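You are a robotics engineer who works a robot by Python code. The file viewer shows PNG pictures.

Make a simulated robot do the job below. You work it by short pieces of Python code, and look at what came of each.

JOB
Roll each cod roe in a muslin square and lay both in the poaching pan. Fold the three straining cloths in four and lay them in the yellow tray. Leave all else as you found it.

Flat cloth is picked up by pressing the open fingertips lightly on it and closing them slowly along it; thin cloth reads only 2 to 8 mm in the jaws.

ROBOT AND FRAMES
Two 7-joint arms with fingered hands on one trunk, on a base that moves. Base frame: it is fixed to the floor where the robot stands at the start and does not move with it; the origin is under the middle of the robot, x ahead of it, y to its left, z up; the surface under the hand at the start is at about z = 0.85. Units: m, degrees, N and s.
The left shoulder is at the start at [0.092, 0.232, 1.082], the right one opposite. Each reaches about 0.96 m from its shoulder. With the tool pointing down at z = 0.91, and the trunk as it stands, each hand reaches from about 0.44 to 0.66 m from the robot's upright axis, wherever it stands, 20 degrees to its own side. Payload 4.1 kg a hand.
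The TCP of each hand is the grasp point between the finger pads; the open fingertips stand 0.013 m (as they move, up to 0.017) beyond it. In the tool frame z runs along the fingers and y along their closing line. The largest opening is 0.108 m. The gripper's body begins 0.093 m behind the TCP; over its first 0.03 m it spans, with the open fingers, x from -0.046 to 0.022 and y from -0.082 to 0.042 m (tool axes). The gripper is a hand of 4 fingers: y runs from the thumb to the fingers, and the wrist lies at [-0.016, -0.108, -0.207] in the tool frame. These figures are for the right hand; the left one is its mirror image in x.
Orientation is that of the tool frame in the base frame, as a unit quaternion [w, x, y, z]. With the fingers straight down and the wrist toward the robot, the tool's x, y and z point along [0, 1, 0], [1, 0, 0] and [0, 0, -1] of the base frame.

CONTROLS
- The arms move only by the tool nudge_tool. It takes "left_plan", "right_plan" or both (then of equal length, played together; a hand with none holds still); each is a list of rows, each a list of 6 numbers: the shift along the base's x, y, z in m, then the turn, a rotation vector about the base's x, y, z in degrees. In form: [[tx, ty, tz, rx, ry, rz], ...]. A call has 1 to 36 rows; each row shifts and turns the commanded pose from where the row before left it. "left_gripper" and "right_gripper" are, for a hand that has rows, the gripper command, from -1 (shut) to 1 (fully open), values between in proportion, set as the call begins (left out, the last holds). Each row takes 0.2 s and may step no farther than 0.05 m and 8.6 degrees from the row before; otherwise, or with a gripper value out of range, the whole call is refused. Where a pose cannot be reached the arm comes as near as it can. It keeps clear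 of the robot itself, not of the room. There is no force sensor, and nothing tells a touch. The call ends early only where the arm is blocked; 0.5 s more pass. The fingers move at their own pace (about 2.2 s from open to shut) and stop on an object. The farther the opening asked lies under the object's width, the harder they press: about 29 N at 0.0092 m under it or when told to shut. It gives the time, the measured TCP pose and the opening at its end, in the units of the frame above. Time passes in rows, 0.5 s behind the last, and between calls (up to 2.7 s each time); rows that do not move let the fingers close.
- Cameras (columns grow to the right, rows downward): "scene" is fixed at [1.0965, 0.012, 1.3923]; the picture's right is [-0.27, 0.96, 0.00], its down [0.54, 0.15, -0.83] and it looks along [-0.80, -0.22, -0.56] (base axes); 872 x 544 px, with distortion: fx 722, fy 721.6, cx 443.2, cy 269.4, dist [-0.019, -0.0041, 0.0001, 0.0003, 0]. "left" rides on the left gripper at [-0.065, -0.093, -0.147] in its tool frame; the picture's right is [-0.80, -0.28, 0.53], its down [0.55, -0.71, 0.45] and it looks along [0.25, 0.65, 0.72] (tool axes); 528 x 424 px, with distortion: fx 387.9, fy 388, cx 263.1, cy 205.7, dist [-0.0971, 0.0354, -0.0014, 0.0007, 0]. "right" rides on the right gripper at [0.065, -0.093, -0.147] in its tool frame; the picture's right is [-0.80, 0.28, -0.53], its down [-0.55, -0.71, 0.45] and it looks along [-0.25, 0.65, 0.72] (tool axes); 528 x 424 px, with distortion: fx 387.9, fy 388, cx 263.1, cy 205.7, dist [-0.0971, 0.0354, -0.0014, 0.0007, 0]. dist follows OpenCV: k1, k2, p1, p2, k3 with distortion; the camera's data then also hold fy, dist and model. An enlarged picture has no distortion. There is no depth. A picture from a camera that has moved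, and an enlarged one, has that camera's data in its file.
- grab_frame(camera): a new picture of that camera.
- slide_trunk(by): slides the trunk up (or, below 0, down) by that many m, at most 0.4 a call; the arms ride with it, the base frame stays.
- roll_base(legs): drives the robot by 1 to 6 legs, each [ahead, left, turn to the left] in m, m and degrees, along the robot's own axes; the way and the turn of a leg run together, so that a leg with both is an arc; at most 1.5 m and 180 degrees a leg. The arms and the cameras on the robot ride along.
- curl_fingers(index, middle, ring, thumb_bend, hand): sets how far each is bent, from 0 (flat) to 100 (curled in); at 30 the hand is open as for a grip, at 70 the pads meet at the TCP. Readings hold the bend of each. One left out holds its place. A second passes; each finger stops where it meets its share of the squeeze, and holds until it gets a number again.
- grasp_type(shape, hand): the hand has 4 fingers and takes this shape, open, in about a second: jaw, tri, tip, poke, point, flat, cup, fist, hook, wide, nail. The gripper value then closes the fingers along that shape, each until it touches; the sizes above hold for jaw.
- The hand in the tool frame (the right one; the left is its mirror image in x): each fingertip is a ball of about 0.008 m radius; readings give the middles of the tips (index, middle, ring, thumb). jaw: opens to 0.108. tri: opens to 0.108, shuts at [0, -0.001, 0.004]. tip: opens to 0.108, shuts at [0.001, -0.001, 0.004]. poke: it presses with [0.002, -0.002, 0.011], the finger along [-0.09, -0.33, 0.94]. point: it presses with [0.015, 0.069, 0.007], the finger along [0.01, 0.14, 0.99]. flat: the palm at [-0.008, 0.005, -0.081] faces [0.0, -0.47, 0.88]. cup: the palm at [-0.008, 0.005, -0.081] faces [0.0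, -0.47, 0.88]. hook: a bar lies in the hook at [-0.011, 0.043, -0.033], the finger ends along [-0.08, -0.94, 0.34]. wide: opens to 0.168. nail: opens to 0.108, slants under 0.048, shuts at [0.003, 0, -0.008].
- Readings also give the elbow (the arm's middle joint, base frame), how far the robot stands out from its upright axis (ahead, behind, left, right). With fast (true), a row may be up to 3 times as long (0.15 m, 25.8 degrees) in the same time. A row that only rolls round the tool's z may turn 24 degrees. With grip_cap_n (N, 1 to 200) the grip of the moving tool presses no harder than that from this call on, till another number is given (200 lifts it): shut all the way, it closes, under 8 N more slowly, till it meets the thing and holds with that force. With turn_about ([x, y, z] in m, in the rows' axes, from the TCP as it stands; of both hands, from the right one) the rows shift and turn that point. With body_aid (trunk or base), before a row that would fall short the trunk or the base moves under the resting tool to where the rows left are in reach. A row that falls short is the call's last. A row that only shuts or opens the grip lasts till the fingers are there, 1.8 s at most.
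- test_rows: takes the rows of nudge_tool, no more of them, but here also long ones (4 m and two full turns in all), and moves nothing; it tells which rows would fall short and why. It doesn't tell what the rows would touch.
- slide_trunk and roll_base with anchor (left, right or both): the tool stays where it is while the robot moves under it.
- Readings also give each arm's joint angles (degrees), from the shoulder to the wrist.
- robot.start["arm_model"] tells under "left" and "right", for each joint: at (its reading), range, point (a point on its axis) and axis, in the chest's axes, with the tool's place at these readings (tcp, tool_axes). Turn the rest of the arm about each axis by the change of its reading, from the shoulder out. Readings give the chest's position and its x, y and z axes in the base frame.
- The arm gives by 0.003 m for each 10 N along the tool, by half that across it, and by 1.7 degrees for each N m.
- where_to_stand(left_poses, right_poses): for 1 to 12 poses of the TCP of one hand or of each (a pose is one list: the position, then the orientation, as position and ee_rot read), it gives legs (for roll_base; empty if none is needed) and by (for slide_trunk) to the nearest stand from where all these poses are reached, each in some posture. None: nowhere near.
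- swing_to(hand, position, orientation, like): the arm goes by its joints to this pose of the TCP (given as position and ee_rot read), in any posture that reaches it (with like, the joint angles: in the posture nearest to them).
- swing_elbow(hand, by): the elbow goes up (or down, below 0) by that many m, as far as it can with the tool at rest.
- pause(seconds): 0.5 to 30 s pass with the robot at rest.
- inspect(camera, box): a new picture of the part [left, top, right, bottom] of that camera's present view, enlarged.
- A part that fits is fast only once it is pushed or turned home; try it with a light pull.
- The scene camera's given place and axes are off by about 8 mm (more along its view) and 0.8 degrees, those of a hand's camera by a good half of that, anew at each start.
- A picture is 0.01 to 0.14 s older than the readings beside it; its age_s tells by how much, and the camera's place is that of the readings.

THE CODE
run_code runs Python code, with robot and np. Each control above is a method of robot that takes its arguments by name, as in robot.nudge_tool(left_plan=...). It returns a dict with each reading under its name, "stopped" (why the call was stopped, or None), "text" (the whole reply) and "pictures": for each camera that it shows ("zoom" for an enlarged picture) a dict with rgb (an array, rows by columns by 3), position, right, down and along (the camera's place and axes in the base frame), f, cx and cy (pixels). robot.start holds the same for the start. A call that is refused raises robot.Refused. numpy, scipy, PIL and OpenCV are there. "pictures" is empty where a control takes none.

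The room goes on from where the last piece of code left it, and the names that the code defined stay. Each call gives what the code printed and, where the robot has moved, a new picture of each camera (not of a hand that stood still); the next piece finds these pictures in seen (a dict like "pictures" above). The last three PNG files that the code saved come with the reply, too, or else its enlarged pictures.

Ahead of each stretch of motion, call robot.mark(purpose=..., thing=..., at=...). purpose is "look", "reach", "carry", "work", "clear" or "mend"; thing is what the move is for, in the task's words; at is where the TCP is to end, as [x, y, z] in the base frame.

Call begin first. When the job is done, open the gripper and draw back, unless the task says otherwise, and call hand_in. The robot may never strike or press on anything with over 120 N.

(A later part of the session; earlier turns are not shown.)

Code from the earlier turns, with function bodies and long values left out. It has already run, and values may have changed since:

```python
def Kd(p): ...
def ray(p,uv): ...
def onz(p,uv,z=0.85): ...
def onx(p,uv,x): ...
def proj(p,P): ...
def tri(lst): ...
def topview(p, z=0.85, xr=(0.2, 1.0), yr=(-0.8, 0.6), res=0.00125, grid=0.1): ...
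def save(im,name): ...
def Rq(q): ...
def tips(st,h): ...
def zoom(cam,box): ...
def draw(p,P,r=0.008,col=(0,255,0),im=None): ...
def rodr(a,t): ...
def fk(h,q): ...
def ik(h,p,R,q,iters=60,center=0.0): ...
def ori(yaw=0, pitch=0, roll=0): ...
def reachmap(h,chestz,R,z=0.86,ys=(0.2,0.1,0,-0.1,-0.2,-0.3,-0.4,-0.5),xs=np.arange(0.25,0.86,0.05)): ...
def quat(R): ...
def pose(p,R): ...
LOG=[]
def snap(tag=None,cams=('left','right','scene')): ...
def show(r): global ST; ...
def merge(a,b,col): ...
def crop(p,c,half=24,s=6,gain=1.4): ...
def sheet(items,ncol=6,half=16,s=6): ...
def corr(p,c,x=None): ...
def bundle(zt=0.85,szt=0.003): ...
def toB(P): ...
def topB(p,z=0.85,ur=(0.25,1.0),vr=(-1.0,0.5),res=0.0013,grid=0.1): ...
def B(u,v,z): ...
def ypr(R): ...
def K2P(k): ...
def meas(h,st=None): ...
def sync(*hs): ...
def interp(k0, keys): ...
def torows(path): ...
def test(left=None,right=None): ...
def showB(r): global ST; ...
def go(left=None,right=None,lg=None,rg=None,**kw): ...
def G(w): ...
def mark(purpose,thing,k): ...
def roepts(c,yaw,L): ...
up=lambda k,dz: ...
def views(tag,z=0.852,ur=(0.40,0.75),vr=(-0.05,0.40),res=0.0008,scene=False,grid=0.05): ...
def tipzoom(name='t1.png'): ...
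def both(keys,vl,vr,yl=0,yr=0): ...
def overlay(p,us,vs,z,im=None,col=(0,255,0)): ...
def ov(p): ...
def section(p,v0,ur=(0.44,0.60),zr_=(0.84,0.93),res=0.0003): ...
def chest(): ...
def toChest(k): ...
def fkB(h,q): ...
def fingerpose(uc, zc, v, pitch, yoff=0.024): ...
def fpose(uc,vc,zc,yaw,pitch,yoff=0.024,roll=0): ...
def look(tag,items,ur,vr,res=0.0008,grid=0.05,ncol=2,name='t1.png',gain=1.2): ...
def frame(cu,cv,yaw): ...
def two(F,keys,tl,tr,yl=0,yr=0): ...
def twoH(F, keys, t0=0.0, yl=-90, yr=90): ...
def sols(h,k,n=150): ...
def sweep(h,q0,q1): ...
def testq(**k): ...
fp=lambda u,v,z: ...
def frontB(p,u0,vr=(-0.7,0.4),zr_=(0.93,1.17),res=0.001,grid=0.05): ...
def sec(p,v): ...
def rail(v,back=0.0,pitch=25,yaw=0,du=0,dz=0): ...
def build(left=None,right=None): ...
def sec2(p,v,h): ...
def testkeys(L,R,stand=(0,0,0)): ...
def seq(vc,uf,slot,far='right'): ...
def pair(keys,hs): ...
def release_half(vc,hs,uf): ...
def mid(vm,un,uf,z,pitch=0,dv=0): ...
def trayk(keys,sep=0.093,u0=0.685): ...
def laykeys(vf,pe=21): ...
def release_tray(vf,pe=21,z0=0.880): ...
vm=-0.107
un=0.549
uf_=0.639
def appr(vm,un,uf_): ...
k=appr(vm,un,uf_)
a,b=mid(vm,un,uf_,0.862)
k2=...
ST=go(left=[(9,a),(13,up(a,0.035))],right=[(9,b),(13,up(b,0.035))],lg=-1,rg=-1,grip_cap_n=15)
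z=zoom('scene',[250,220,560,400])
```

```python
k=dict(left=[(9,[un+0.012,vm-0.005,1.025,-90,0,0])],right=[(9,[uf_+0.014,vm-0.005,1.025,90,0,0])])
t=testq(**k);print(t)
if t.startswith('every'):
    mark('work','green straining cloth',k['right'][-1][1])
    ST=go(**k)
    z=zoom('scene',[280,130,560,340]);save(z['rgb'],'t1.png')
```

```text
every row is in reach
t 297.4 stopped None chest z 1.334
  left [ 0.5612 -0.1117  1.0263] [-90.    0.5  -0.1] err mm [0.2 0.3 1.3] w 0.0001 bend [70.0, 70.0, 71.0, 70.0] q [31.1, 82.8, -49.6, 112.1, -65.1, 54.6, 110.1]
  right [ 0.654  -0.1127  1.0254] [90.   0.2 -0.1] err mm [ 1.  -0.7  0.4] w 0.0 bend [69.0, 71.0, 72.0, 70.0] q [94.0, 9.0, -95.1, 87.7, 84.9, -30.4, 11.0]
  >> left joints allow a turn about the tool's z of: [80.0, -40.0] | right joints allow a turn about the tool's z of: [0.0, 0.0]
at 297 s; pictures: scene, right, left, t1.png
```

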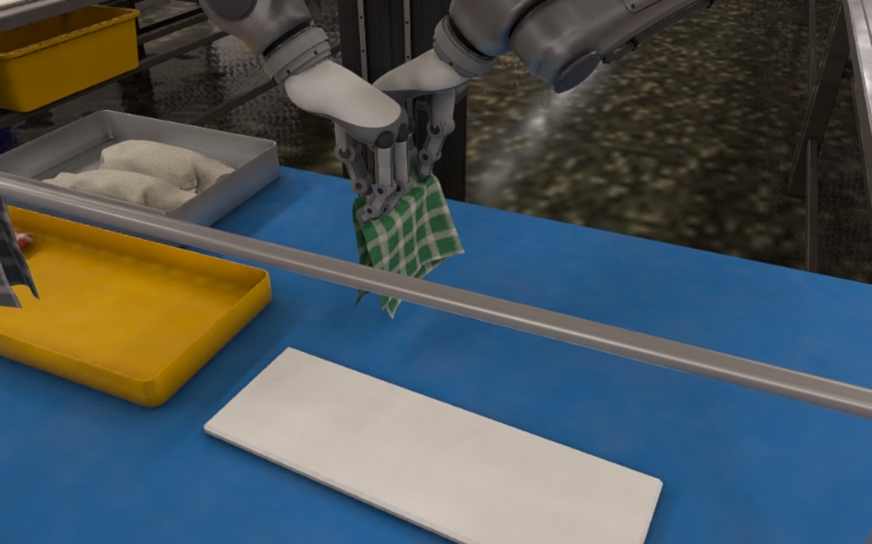

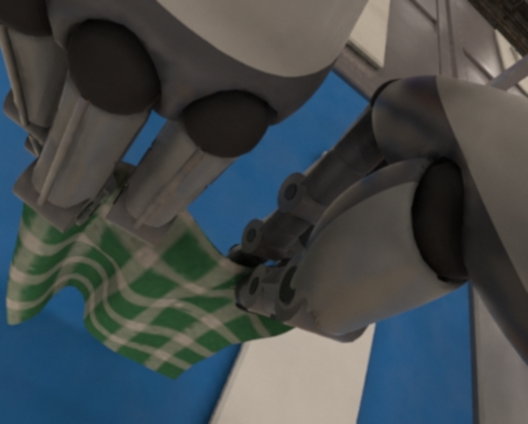

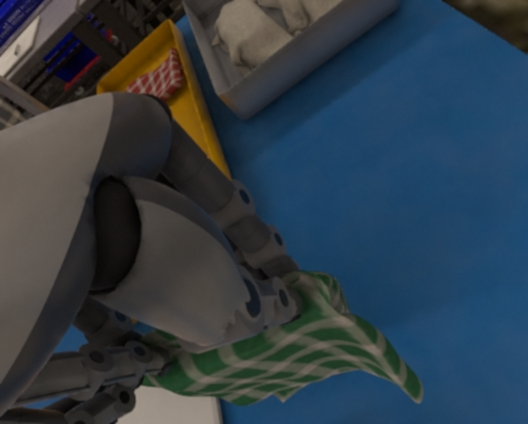

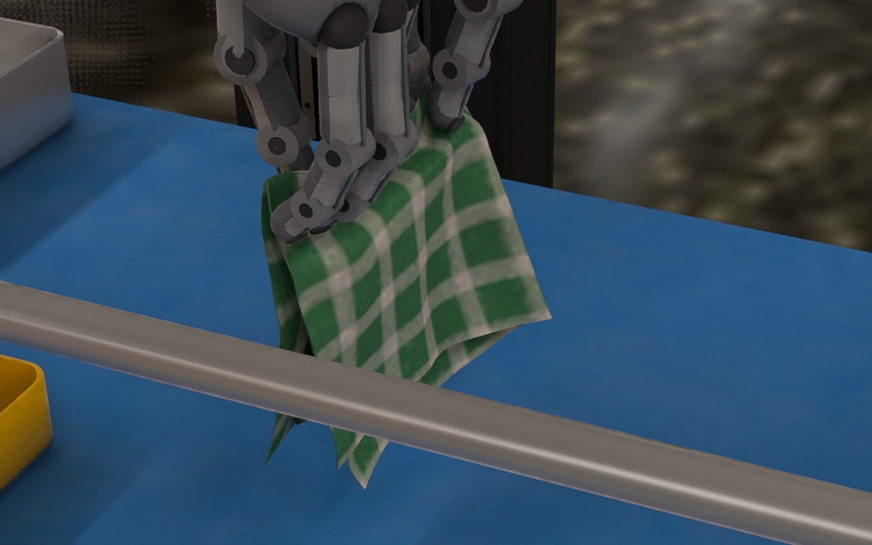

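```python
vf=-0.50
k=trayk([(6,-0.05,-0.30,1.052,10,4),(13,0,vf-0.10,1.008,28,7)],sep=0.092)
kk=trayk([(6,-0.05,-0.30,1.052,10,4),(13,0,vf-0.10,1.008,28,7)]+[(x[0]+13,)+x[1:] for x in laykeys(vf)],sep=0.092)
t=testq(**kk);print(t)
if t.startswith('every'):
    mark('carry','green straining cloth',kk['right'][-1][1])
    ST=go(**k)
    P=snap('green_hover')
    save(np.clip(np.hstack([P['left']['rgb'],P['right']['rgb']])*1.3,0,255).astype(np.uint8),'t1.png')
```

```text
every row is in reach
t 302.3 stopped None chest z 1.3335
  left [ 0.6844 -0.6017  1.0085] [-90.2  27.8   6.9] err mm [-0.6 -1.7  0.5] w 0.0001 bend [70.0, 71.0, 71.0, 69.0] q [52.3, 19.4, -60.1, 78.8, -85.2, 32.4, 127.5]
  right [ 0.7786 -0.6031  1.0082] [ 89.9 -27.4  -6.9] err mm [ 1.6 -3.1  0.2] w 0.0 bend [68.0, 71.0, 72.0, 70.0] q [92.4, 52.5, -107.6, 103.5, 93.9, -46.8, -27.6]
  >> left joints allow a turn about the tool's z of: [80.0, -10.0] | right joints allow a turn about the tool's z of: [80.0, -120.0]
at 302 s; pictures: scene, right, left, t1.png
```

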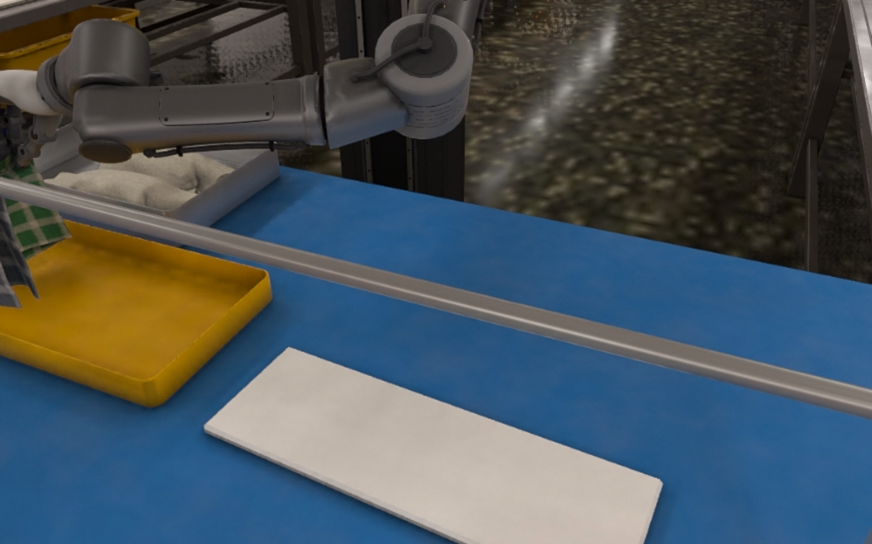

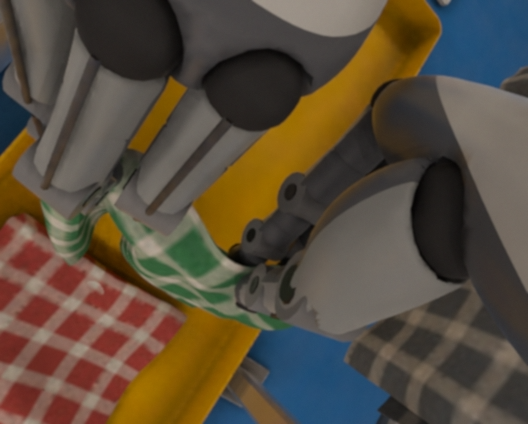

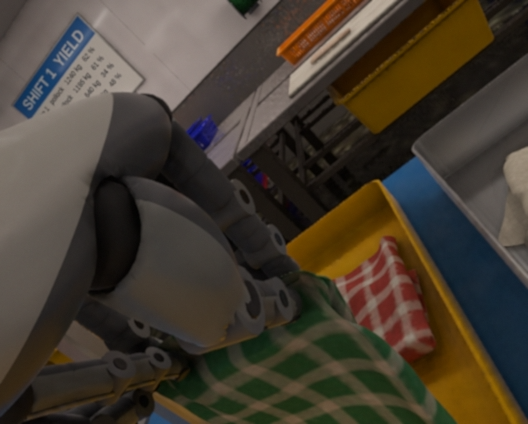

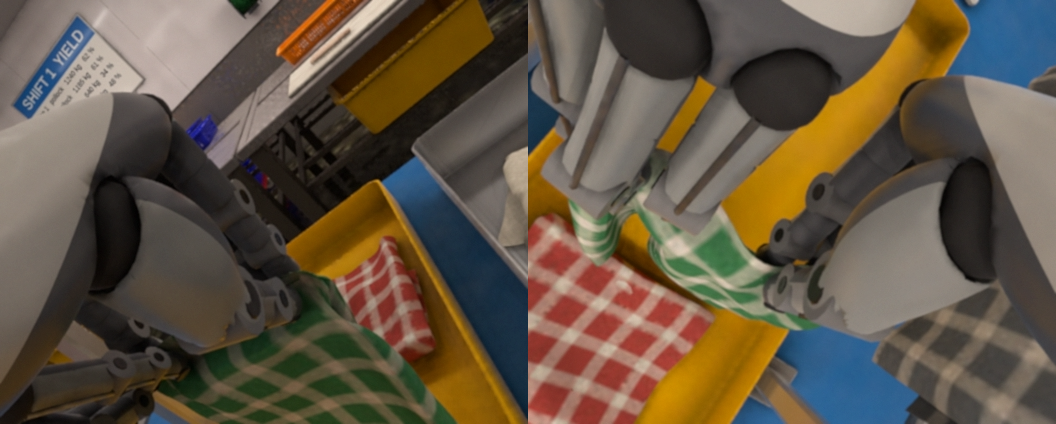

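```python
a=zoom('left',[330,220,480,380]);b=zoom('scene',[0,130,150,290]);c=zoom('right',[0,190,200,400])
save(np.clip(a['rgb']*1.7,0,255).astype(np.uint8),'t1.png')
save(np.clip(b['rgb']*1.4,0,255).astype(np.uint8),'t2.png')
save(np.clip(c['rgb']*1.2,0,255).astype(np.uint8),'t3.png')
print([(i,l[0]) for i,l in enumerate(LOG)][-25:])
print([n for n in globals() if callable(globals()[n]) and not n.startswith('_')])
```

```text
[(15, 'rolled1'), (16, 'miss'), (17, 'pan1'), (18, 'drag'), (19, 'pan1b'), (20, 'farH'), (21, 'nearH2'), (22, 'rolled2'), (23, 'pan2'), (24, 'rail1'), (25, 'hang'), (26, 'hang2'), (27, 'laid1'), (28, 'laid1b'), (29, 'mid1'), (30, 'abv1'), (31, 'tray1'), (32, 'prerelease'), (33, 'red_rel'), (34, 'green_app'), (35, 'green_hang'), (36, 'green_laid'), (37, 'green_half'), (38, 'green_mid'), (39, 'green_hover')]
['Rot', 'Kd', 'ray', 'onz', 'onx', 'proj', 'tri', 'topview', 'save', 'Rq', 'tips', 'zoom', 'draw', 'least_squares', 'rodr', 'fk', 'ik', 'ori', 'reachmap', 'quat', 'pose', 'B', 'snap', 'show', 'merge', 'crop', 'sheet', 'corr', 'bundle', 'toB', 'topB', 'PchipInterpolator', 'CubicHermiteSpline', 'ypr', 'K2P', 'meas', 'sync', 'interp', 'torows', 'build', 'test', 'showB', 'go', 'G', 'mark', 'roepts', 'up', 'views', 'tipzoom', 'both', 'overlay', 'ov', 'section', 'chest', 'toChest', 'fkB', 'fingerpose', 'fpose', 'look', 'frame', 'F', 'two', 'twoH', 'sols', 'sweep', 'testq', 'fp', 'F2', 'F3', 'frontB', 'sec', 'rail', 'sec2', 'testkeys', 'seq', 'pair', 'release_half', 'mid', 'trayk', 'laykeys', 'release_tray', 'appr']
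at 305 s; pictures: t1.png, t2.png, t3.png
```

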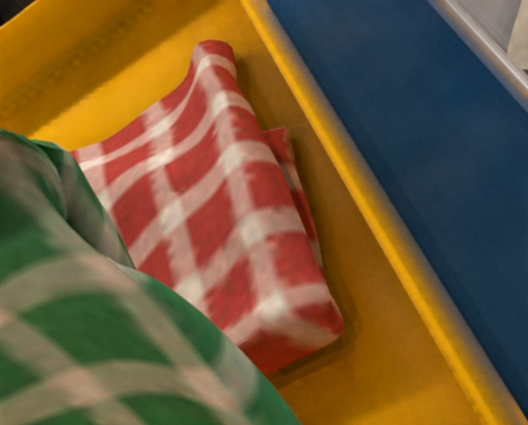

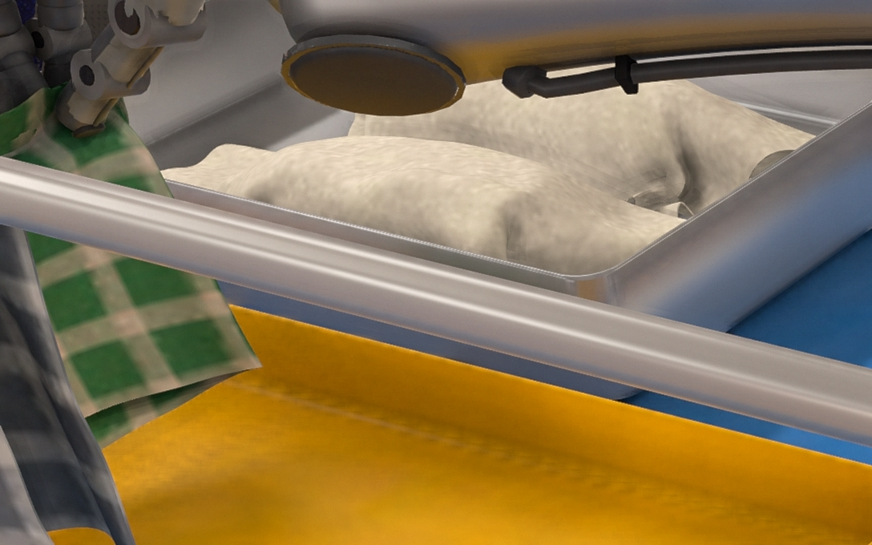

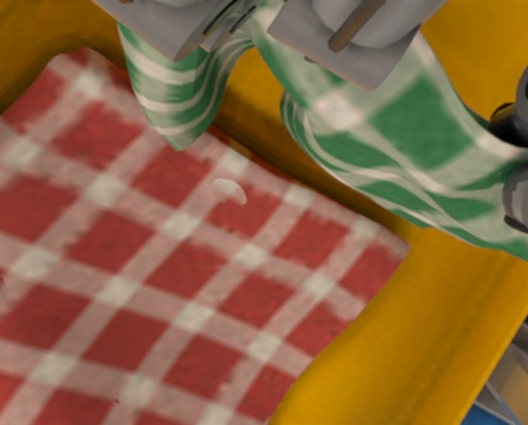

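```python
ims=[]
for i in (30,31):
    P_=LOG[i][1]
    ims.append(np.hstack([P_['left']['rgb'],P_['right']['rgb'],P_['scene']['rgb'][:424,:400]]))
save(np.clip(np.vstack(ims)*1.3,0,255).astype(np.uint8),'t1.png')
a=zoom('left',[330,220,480,380])
im=[np.clip(topB(corr(a,'left'),z,(0.63,0.73),(-0.83,-0.62),0.0004,0.02)*1.7,0,255).astype(np.uint8) for z in (0.857,0.865,0.875)]
save(np.vstack(im),'t2.png')
```

```text
at 305 s; pictures: t1.png, t2.png
```

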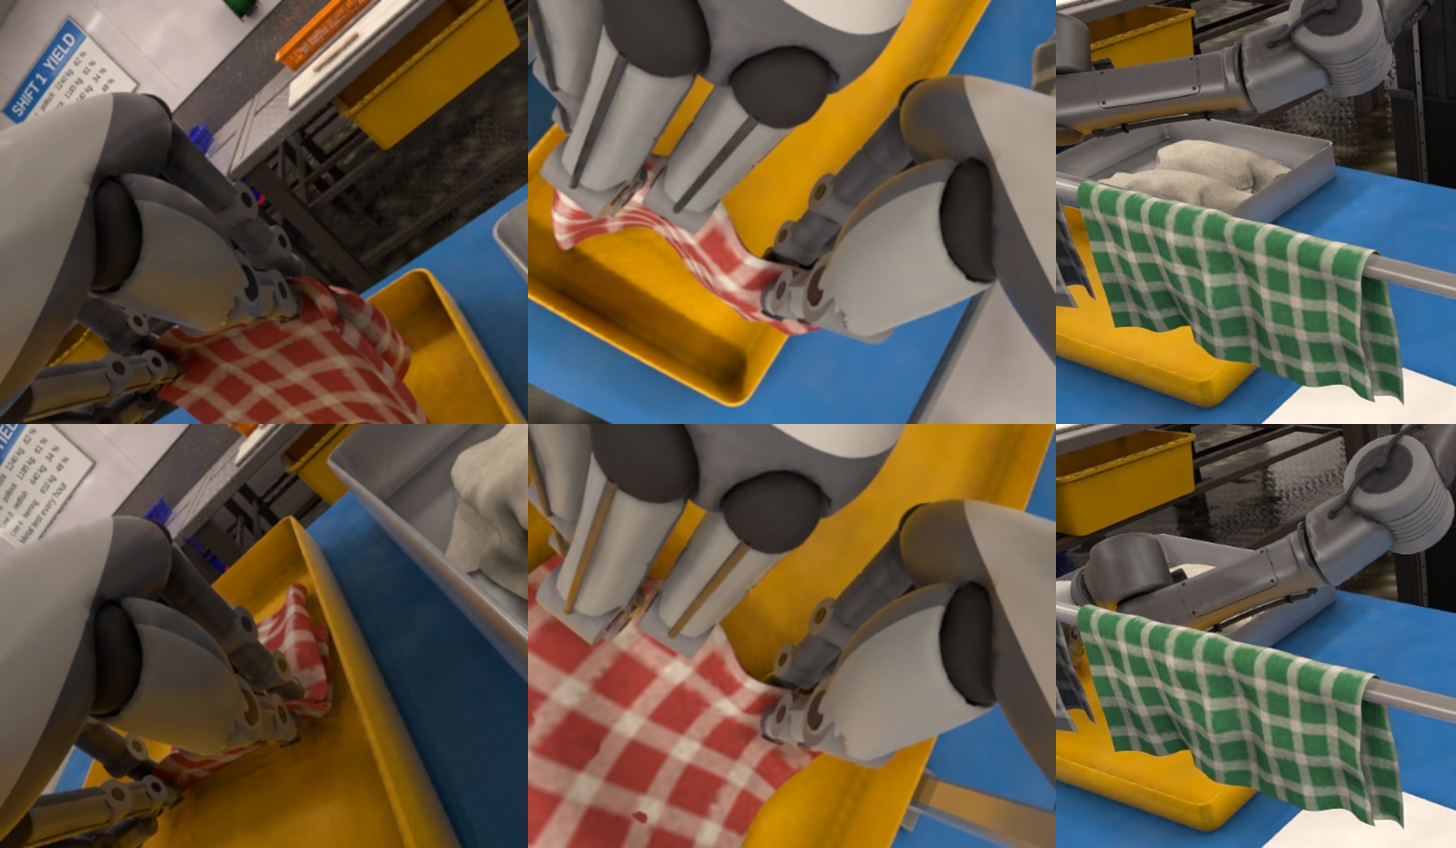

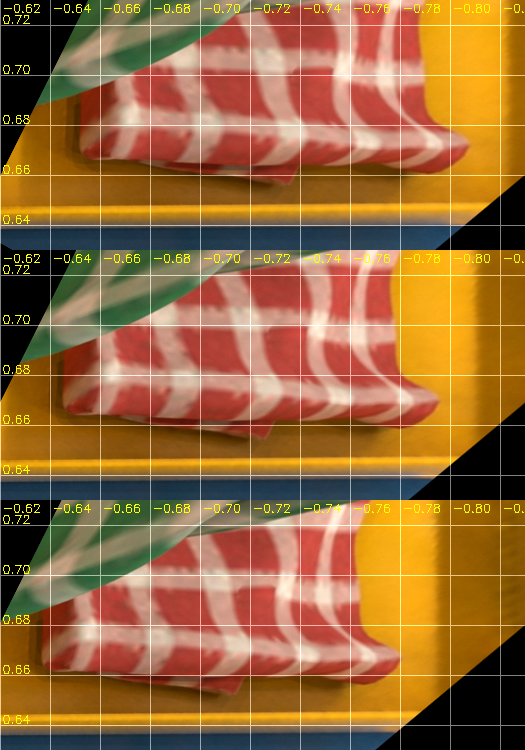

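```python
Pn=LOG[39][1]
def cam_at(h,k,ref=Pn,refk=None):
    # camera of hand h if the hand stood at pose k (B frame)
    refk=meas(h) if refk is None else refk
    R0=K2P(refk);R1=K2P(k)
    return R0,R1
```

```text
at 305 s; pictures: none, as the robot has not moved
```

```python
def cam_at(h,k):
    p=corr(Pn[h],h);p0,R0=K2P(meas(h));p1,R1=K2P(k);Rr=R1@R0.T
    q=dict(p)
    for n in ('right','down','along'): q[n]=Rr@np.array(p[n])
    q['position']=p1+Rr@(np.array(p['position'])-p0);return q
sc=corr(Pn['scene'],'scene')
kL=[0.5612,-0.1117,1.0263,-90,0.5,-0.1];kR=[0.654,-0.1127,1.0254,90,0.2,-0.1]
X,e=tri([(sc,(464,252)),(cam_at('left',kL),(421,403))]);c0=toB(X)[0]-np.array(kL[:3]);print('near corner +v half, pitch0',c0,e,np.linalg.norm(c0))
# far corners
for uv,uv2 in (((392,318),(240,404)),((389,311),(283,402))):
    X,e=tri([(sc,uv),(cam_at('left',kL),uv2)]);print('far +v',toB(X)[0]-np.array(kL[:3]),e)
X,e=tri([(sc,(356,308)),(cam_at('right',kR),(176,378))]);print('far -v',toB(X)[0]-np.array(kL[:3]),e)
# -v near corner along the right camera's ray, at same distance
def onsphere(p,uv,c,r):
    d=ray(p,uv)[0];o=np.array(p['position']);b_=d@(o-c);disc=b_*b_-((o-c)@(o-c)-r*r)
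    return [toB(o+d*(-b_+s*np.sqrt(max(disc,0))))[0] for s in (-1,1)]
r0=np.linalg.norm(c0)
print('near -v pitch0',[x-np.array(kL[:3]) for x in onsphere(cam_at('right',kR),(12,323),B(*kL[:3]),r0)])
m=meas('left')
print('near +v now',[x-m[:3] for x in onsphere(sc,(72,237),B(*m[:3]),r0)])
print('near -v now',[x-m[:3] for x in onsphere(corr(Pn['right'],'right'),(72,263),B(*m[:3]),r0)])
```

```text
near corner +v half, pitch0 [-0.017   0.0596 -0.1065] [0.0010784711252944741, 0.0010784711252943891] 0.12321809890684315
far +v [ 0.1099  0.0157 -0.1248] [0.009847376474707091, 0.009847376474707101]
far +v [ 0.0857  0.0118 -0.1397] [0.002420486975077222, 0.002420486975077149]
far -v [ 0.1073 -0.0265 -0.1313] [0.004671092788002031, 0.004671092788002071]
near -v pitch0 [array([ 0.0219, -0.0845,  0.087 ]), array([ 0.0024, -0.0501, -0.1125])]
near +v now [array([ 0.011 ,  0.0776, -0.0951]), array([-0.0072,  0.0529, -0.111 ])]
near -v now [array([ 0.0143, -0.0269,  0.1194]), array([ 0.0251, -0.0585, -0.1055])]
at 305 s; pictures: none, as the robot has not moved
```

```python
ur=(0.64,0.84);vr=(-0.83,-0.62)
pics=[corr(LOG[33][1]['left'],'left'),corr(Pn['left'],'left'),corr(Pn['right'],'right'),corr(LOG[33][1]['right'],'right'),corr(LOG[32][1]['right'],'right'),corr(LOG[32][1]['left'],'left')]
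ims=[np.clip(topB(p,0.868,ur,vr,0.0005,0.05)*1.3,0,255).astype(np.uint8) for p in pics]
save(np.vstack([np.hstack(ims[:3]),np.hstack(ims[3:])]),'t1.png')
for p in pics: print(toB(p['position']))
```

```text
[[ 0.5863 -0.442   1.1146]]
[[ 0.6057 -0.4564  1.0888]]
[[ 0.6966 -0.6224  1.1721]]
[[ 0.6828 -0.7001  1.122 ]]
[[ 0.6989 -0.7105  1.0413]]
[[ 0.6042 -0.54    0.9768]]
at 305 s; pictures: t1.png
```

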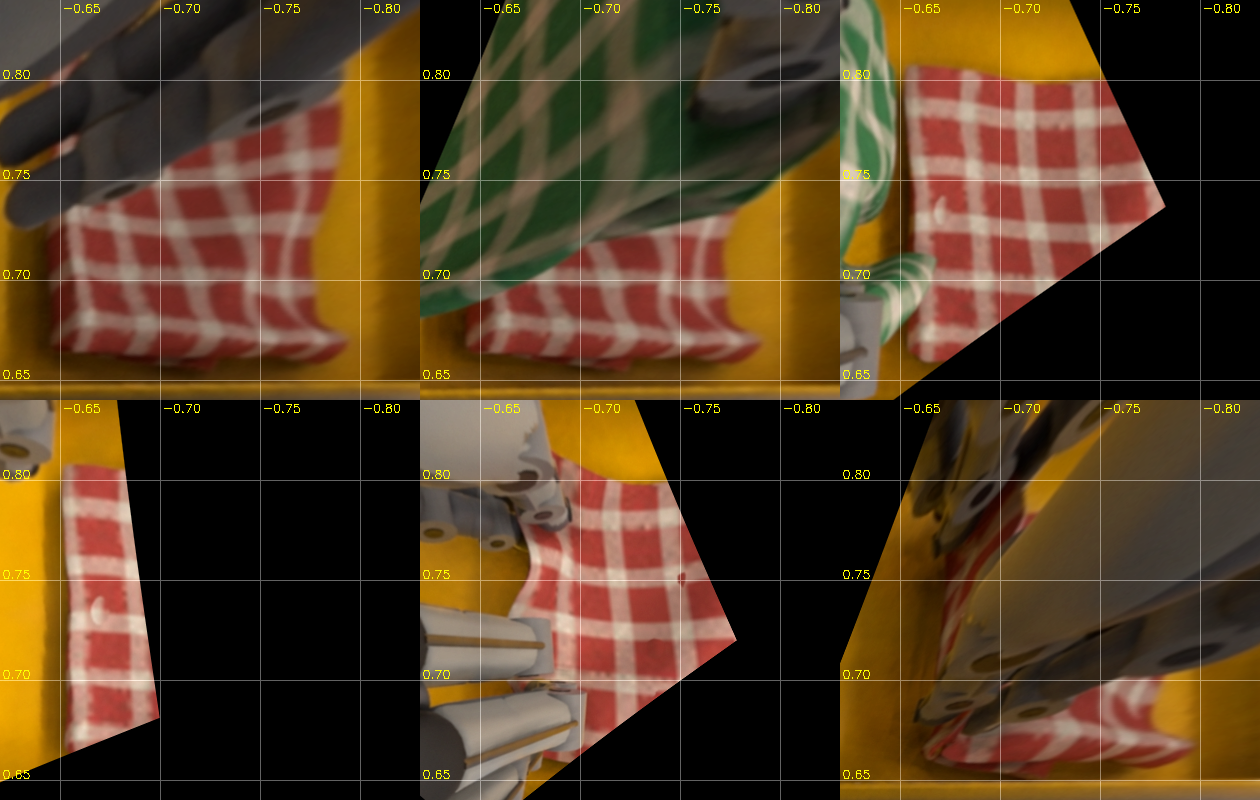

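```python
k=trayk([(3,0,-0.575,0.985,24,7),(6,0,-0.548,0.963,21,7),(8,0,-0.525,0.958,20,7),(10,0,-0.495,0.958,20,7),(13,0,-0.455,0.953,20,7),(16,0,-0.425,0.944,20,7)],sep=0.092)
kk=dict(left=k['left']+trayk([(19,0,-0.385,0.917,18,7),(23,0,-0.345,0.882,14,7)],sep=0.092)['left'],right=k['right']+trayk([(19,0,-0.385,0.917,18,7),(23,0,-0.345,0.882,14,7)],sep=0.092)['right'])
t=testq(**kk);print(t)
if t.startswith('every'):
    mark('carry','green straining cloth',kk['right'][-1][1])
    ST=go(**k)
    z=zoom('scene',[0,170,260,340]);save(np.clip(z['rgb']*1.3,0,255).astype(np.uint8),'t1.png')
```

```text
every row is in reach
t 308.4 stopped None chest z 1.3336
  left [ 0.6855 -0.426   0.9434] [-90.3  20.5   7. ] err mm [ 0.5 -1.  -0.6] w 0.0001 bend [70.0, 70.0, 71.0, 70.0] q [42.1, 37.0, -57.8, 86.7, -78.4, 38.9, 114.5]
  right [ 0.7772 -0.426   0.9457] [ 89.8 -20.1  -7.2] err mm [ 0.2 -1.   1.7] w 0.0 bend [68.0, 71.0, 72.0, 70.0] q [87.7, 32.8, -105.0, 93.1, 88.4, -39.8, -15.2]
  >> left joints allow a turn about the tool's z of: [80.0, -30.0] | right joints allow a turn about the tool's z of: [80.0, -90.0]
at 308 s; pictures: scene, right, left, t1.png
```

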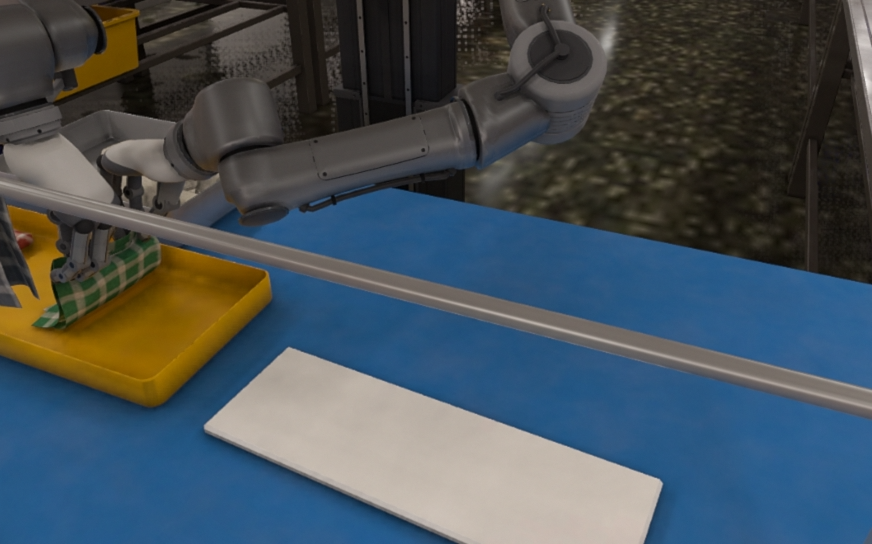

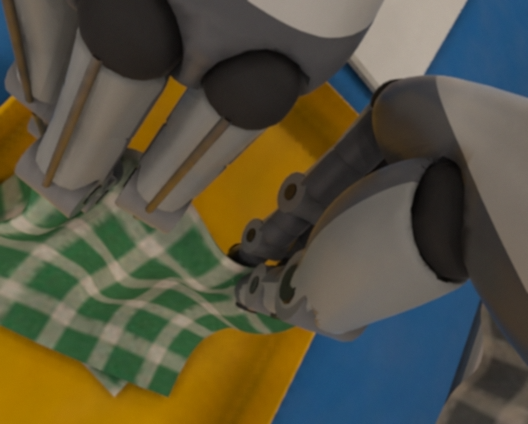

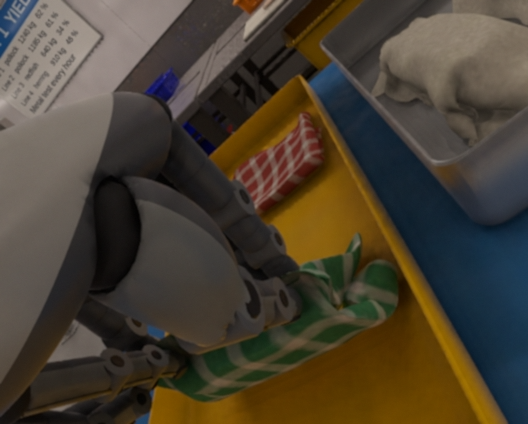

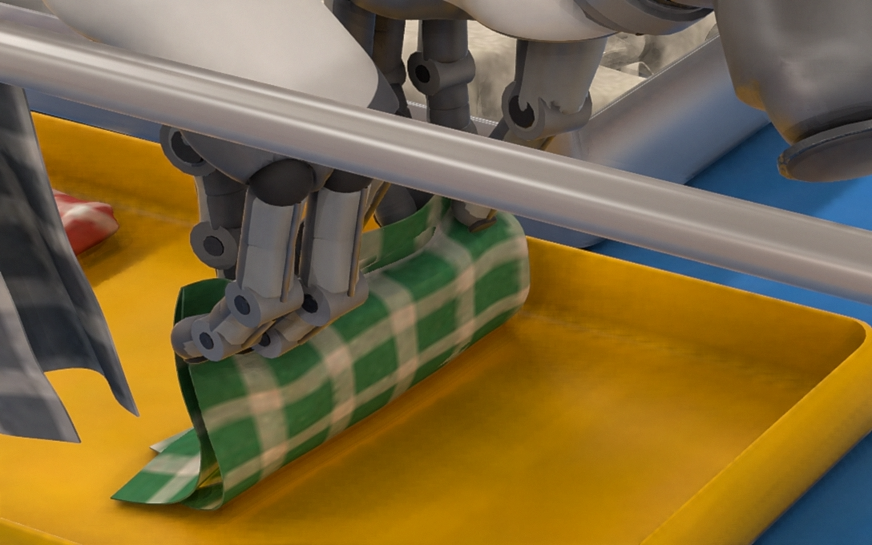

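```python
a=zoom('left',[290,210,420,340]);b=zoom('scene',[20,270,110,340]);c=zoom('right',[0,160,220,410])
save(np.clip(a['rgb']*1.8,0,255).astype(np.uint8),'t1.png')
save(np.clip(b['rgb']*1.5,0,255).astype(np.uint8),'t2.png')
P=look('green_vault',[('left',0.856),('right',0.856)],(0.62,0.87),(-0.62,-0.27),0.0007,name='t3.png')
```

```text
at 308 s; pictures: t1.png, t2.png, t3.png
```

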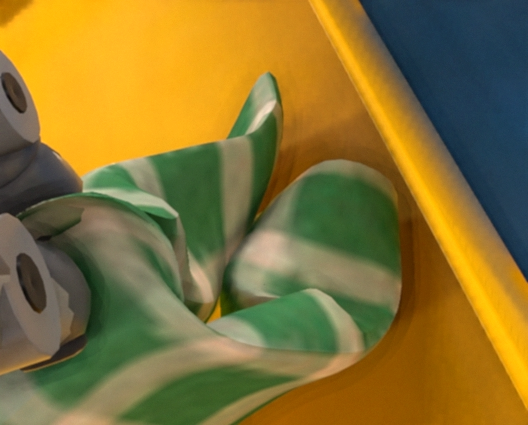

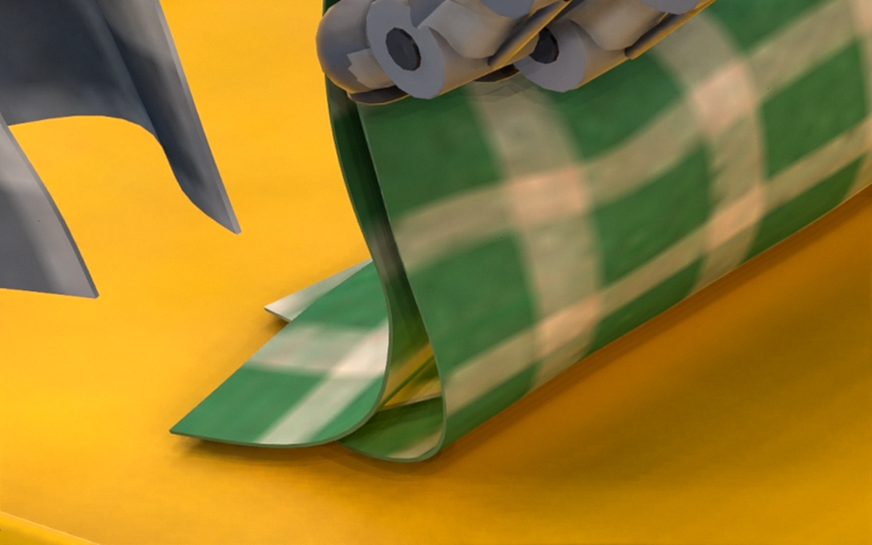

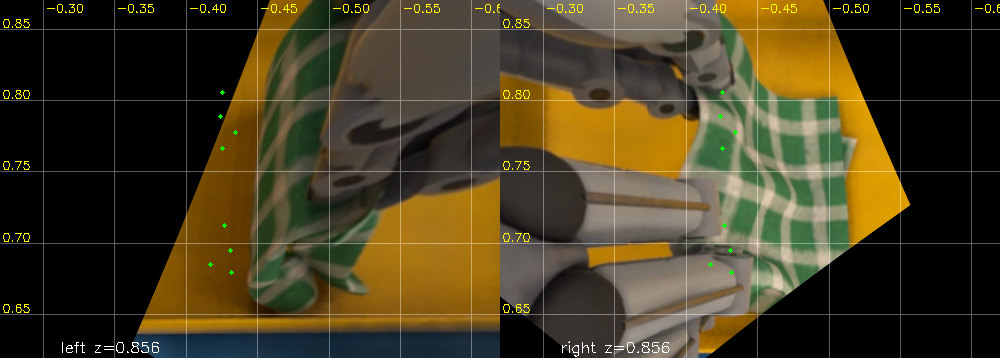

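```python
k=trayk([(4,0.003,-0.385,0.92,19,7),(9,0.005,-0.347,0.882,16,7)],sep=0.092)
mark('carry','green straining cloth',k['right'][-1][1])
ST=go(**k)
z=zoom('scene',[30,220,290,420]);save(np.clip(z['rgb']*1.3,0,255).astype(np.uint8),'t1.png')
P=look('green_tray',[('left',0.858),('right',0.858),('scene',0.895),('scene',0.858)],(0.62,0.87),(-0.57,-0.22),0.0007,name='t2.png')
for h in ['left','right']: print(h, np.round(toB(tips(ST,h)),4))
```

```text
t 310.7 stopped None chest z 1.3313
  left [ 0.6907 -0.3483  0.882 ] [-90.2  16.3   6.9] err mm [ 0.7 -1.3  0. ] w 0.0001 bend [70.0, 70.0, 71.0, 70.0] q [36.2, 40.5, -56.2, 81.6, -74.1, 42.4, 101.8]
  right [ 0.7814 -0.3479  0.8821] [ 89.7 -15.8  -6.9] err mm [-0.6 -0.9  0.1] w 0.0 bend [68.0, 71.0, 72.0, 70.0] q [82.0, 21.0, -103.6, 79.6, 88.0, -35.8, -16.8]
  >> left joints allow a turn about the tool's z of: [80.0, -20.0] | right joints allow a turn about the tool's z of: [0.0, -50.0]
left [[ 0.6841 -0.3537  0.8771]
 [ 0.6998 -0.3536  0.8789]
 [ 0.7174 -0.3496  0.8845]
 [ 0.6902 -0.3388  0.8744]]
right [[ 0.7704 -0.3472  0.8755]
 [ 0.7928 -0.346   0.8785]
 [ 0.8091 -0.3479  0.8847]
 [ 0.7812 -0.3568  0.8803]]
at 311 s; pictures: scene, right, left, t1.png, t2.png
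```

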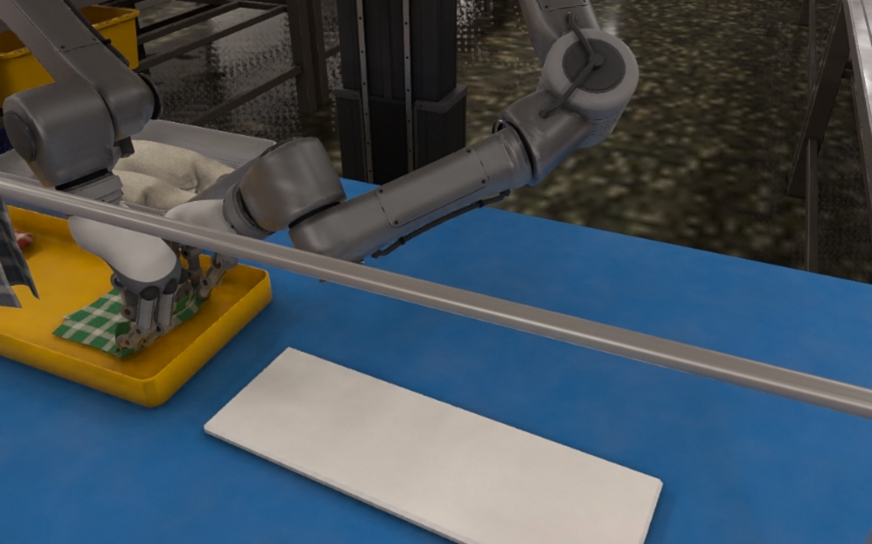

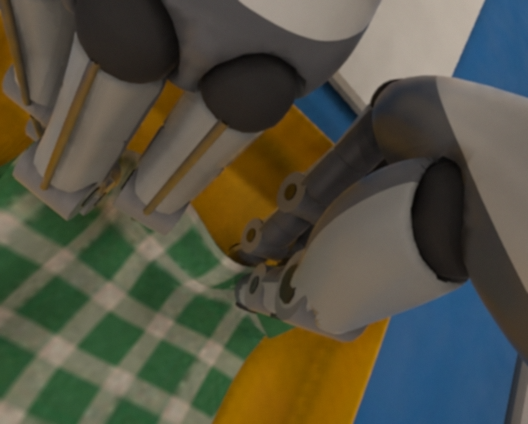

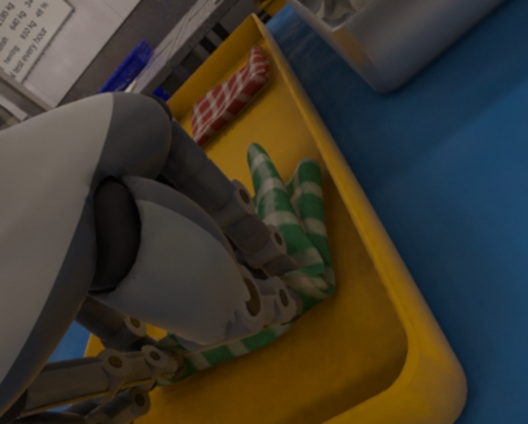

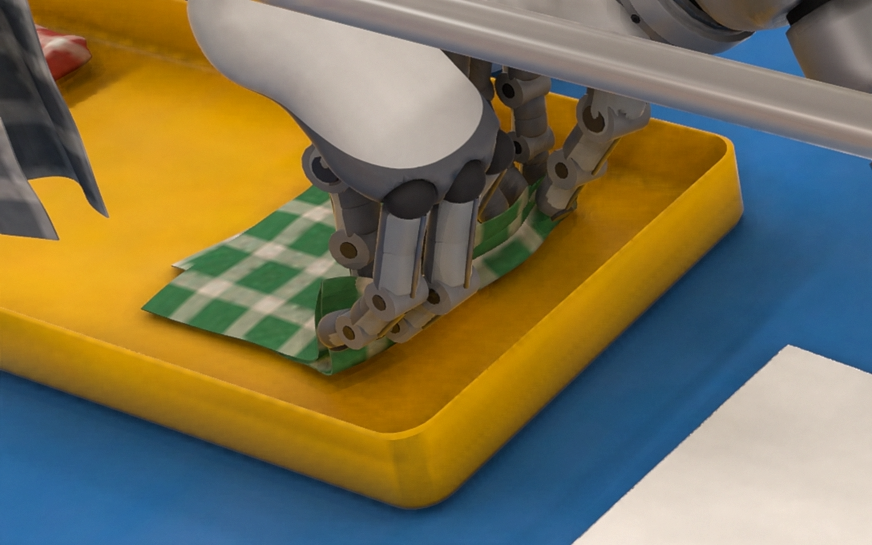

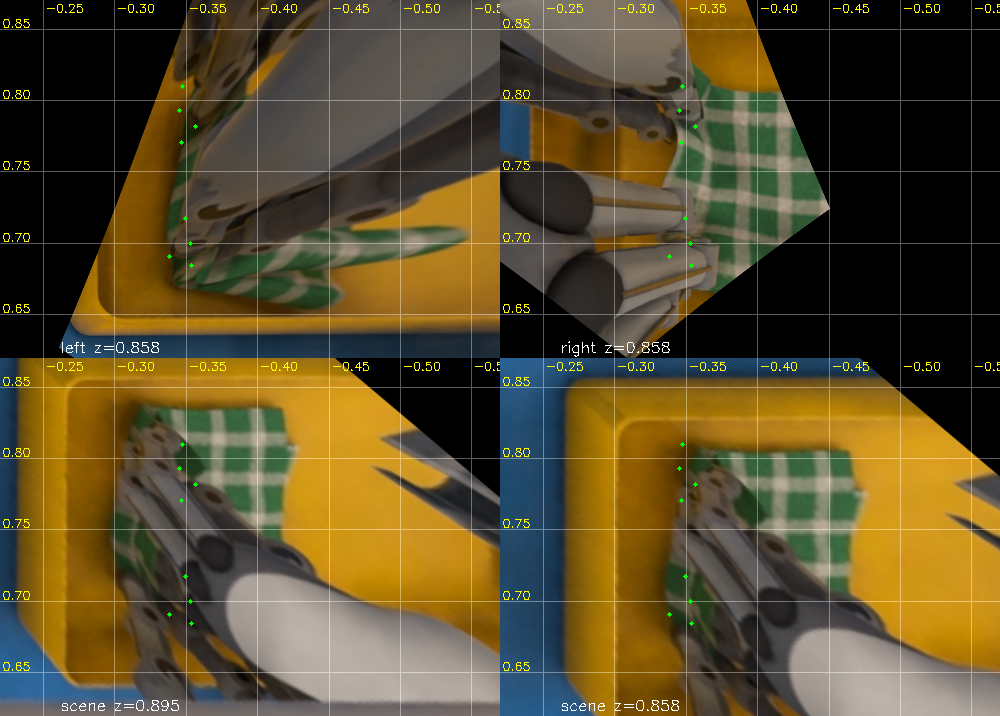

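```python
k=trayk([(4,0.005,-0.332,0.884,11,7),(6,0.005,-0.320,0.897,7,6)],sep=0.092)
k['left']+=[(12,[0.68,-0.26,0.985,-76,4,2])];k['right']+=[(12,[0.772,-0.363,0.985,76,0,0])]
t=testq(**k);print(t)
if t.startswith('every'):
    mark('clear','green straining cloth',k['right'][-1][1])
    ST=go(**k,lg=G(0.038),rg=G(0.038))
    z=zoom('scene',[20,230,260,400]);save(np.clip(z['rgb']*1.3,0,255).astype(np.uint8),'t1.png')
    P=look('green_rel',[('left',0.858),('scene',0.858)],(0.62,0.87),(-0.57,-0.22),0.0007,name='t2.png')
```

```text
every row is in reach
t 314.0 stopped None chest z 1.3311
  left [ 0.68   -0.261   0.9842] [-76.1   3.9   1.7] err mm [-0.  -1.  -0.8] w 0.0366 bend [56.0, 56.0, 56.0, 57.0] q [47.4, 59.0, -59.6, 99.4, -84.8, 45.5, 139.4]
  right [ 0.7726 -0.3632  0.9855] [75.7  0.4 -0. ] err mm [ 0.6 -0.2  0.5] w 0.0377 bend [56.0, 56.0, 56.0, 56.0] q [83.8, 37.4, -97.6, 97.1, 85.5, -26.9, 1.6]
  >> left joints allow a turn about the tool's z of: [360.0, -20.0] | right joints allow a turn about the tool's z of: [0.0, 0.0]
at 314 s; pictures: scene, right, left, t1.png, t2.png
```

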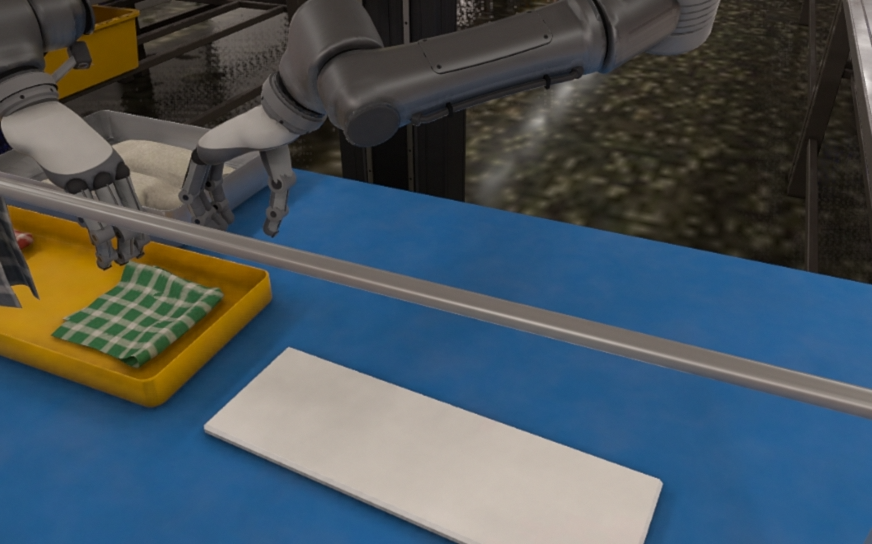

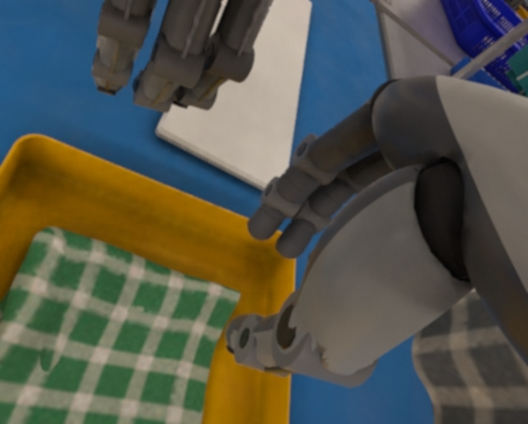

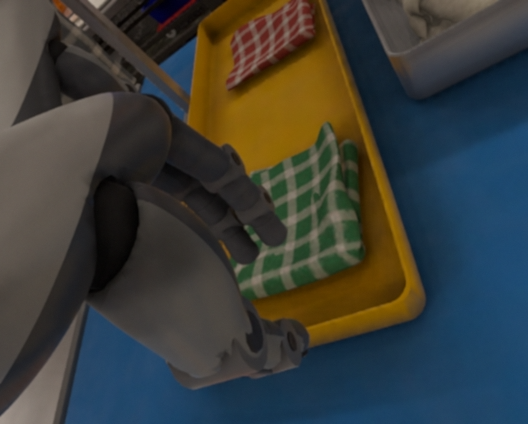

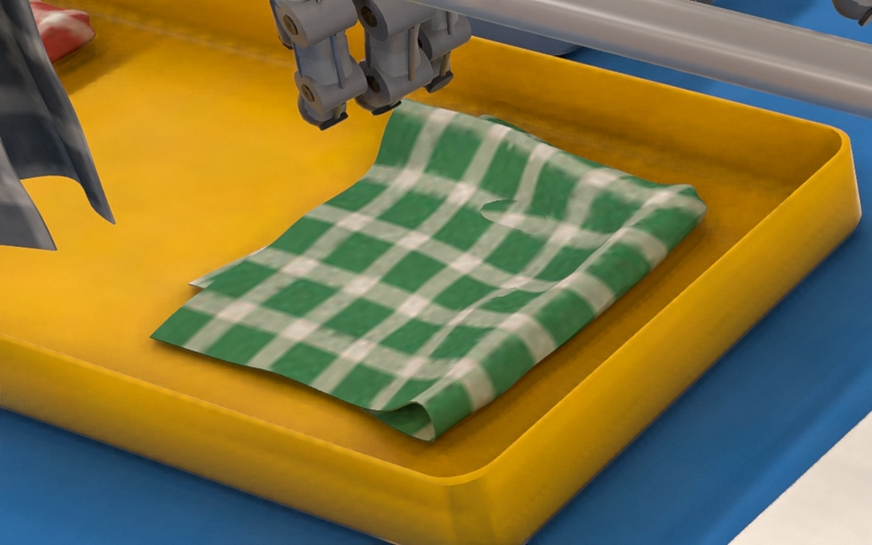

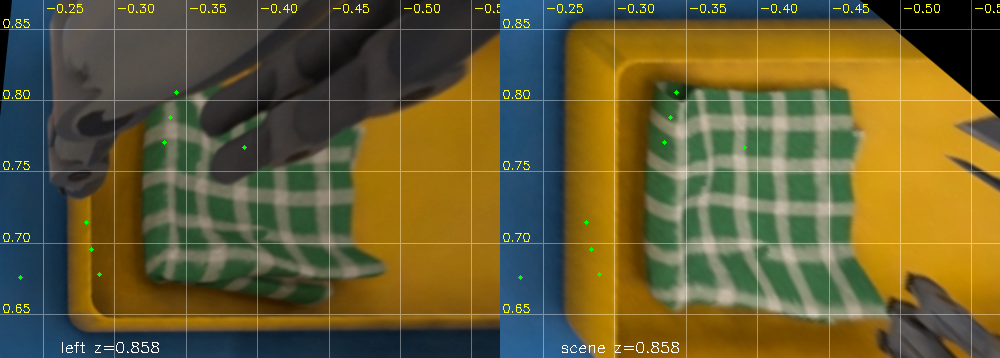

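```python
a=zoom('left',[215,0,335,100]);save(np.clip(a['rgb']*1.7,0,255).astype(np.uint8),'t1.png')
def tk(keys,**kw):
    k=trayk([(0,)+x for x in keys],sep=0.092,**kw)
    return testkeys([x[1] for x in k['left']],[x[1] for x in k['right']])
pre=[(0,-0.655,0.93,0,3),(0,-0.655,0.864,0,3),(0,-0.6,1.0,0,5)]
for pe in (10,0,-10):
    print('rev',pe,tk(pre+[(0,-0.583,0.963,pe,7),(0,-0.70,0.944,pe,7),(0,-0.784,0.882,pe,7),(0,-0.81,0.897,pe,7)]))
for pe in (28,38):
    print('fwd',pe,tk(pre+[(0,-0.89,1.0,pe,7),(0,-0.863,0.963,pe,7),(0,-0.75,0.944,pe,7),(0,-0.675,0.882,20,7)]))
```

```text
rev 10 left hand would fall short: row 6, 7 (row 6: the arm would meet the robot's body; short by 0.016 m and 0.0 degrees; the last pose is in reach with the trunk moved by -0.05 m; with body_aid the robot looks for a place from which the rows are in reach)
rev 0 left hand would fall short: row 6, 7 (row 6: the arm would meet the robot's body; short by 0.032 m and 0.0 degrees; the last pose is in reach with the trunk moved by -0.35 m; with body_aid the robot looks for a place from which the rows are in reach)
rev -10 left hand would fall short: row 6, 7 (row 6: the arm would meet the robot's body; short by 0.061 m and 0.0 degrees; no clear posture reaches the last pose from here; it does with the base 0.071 m ahead and -0.071 to the left; with body_aid the robot looks for a place from which the rows are in reach)
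fwd 28 left hand would fall short: row 4, 5 (row 4: the arm would meet the robot's body; short by 0.028 m and 3.0 degrees; another posture of the arm reaches the last pose; with body_aid the robot looks for a place from which the rows are in reach)
fwd 38 left hand would fall short: row 4, 5 (row 4: the arm would meet the robot's body; short by 0.025 m and 3.0 degrees; another posture of the arm reaches the last pose; with body_aid the robot looks for a place from which the rows are in reach)
at 314 s; pictures: scene, t1.png
```

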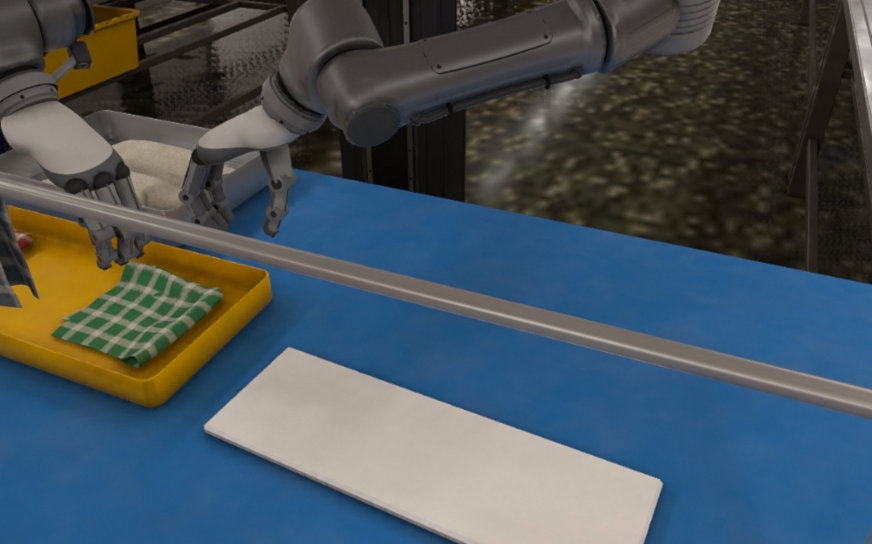

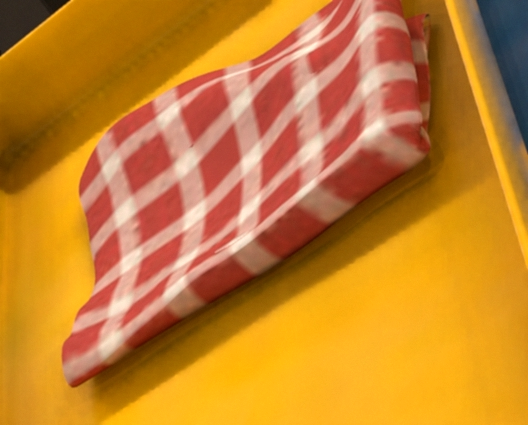

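```python
def KK(k): return [x[1] for x in k['left']],[x[1] for x in k['right']]
def tk(keys,stand=(0,0,0),**kw):
    k=trayk([(0,)+x for x in keys],sep=0.092,**kw)
    return testkeys(*KK(k),stand=stand)
rev=lambda pe: pre+[(0,-0.583,0.963,pe,7),(0,-0.70,0.944,pe,7),(0,-0.784,0.882,pe,7),(0,-0.805,0.897,pe,7)]
def foldtest(stand):
    vc=-0.113;hs=0.1135
    k=pair([(0,0.70,vc,1.10,10),(4,0.695,vc,0.99,10),(7,0.665,vc,0.945,15),(10,0.615,vc,0.903,22),(14,0.55,vc,0.873,28)],hs)
    r=release_half(vc,hs,0.55);ap=appr(-0.11,0.549,0.639);a,b=mid(-0.11,0.549,0.639,0.862)
    L=KK(k)[0]+KK(r)[0]+KK(ap)[0]+[a,up(a,0.16)];R=KK(k)[1]+KK(r)[1]+KK(ap)[1]+[b,up(b,0.16)]
    return testkeys(L,R,stand=stand)
for st in [(0,-0.04,0),(0,-0.07,0),(0.02,-0.06,0),(0,-0.10,0)]:
    print(st)
    for pe in (0,-8): print('  rev',pe,tk(rev(pe),st)[:200])
    print('  fold',foldtest(st)[:330])
```

```text
(0, -0.04, 0)
  rev 0 left hand would fall short: row 7 (row 7: the arm would meet the robot's body; short by 0.007 m and 0.0 degrees; another posture of the arm reaches the last pose; with body_aid the robot looks for a p
  rev -8 left hand would fall short: row 6, 7 (row 6: the arm would meet the robot's body; short by 0.017 m and 0.0 degrees; the last pose is in reach with the trunk moved by -0.05 m; with body_aid the robot l
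  fold every row is in reach
(0, -0.07, 0)
  rev 0 every row is in reach
  rev -8 every row is in reach
  fold every row is in reach
(0.02, -0.06, 0)
  rev 0 every row is in reach
  rev -8 every row is in reach
  fold every row is in reach
(0, -0.1, 0)
  rev 0 every row is in reach
  rev -8 every row is in reach
  fold right hand would fall short: row 5, 6, 11 (row 5: the arm would meet the robot's body; short by 0.034 m and 3.0 degrees; the last pose is in reach with the trunk moved by -0.25 m; with body_aid the robot looks for a place from which the rows are in reach)
at 314 s; pictures: scene
```

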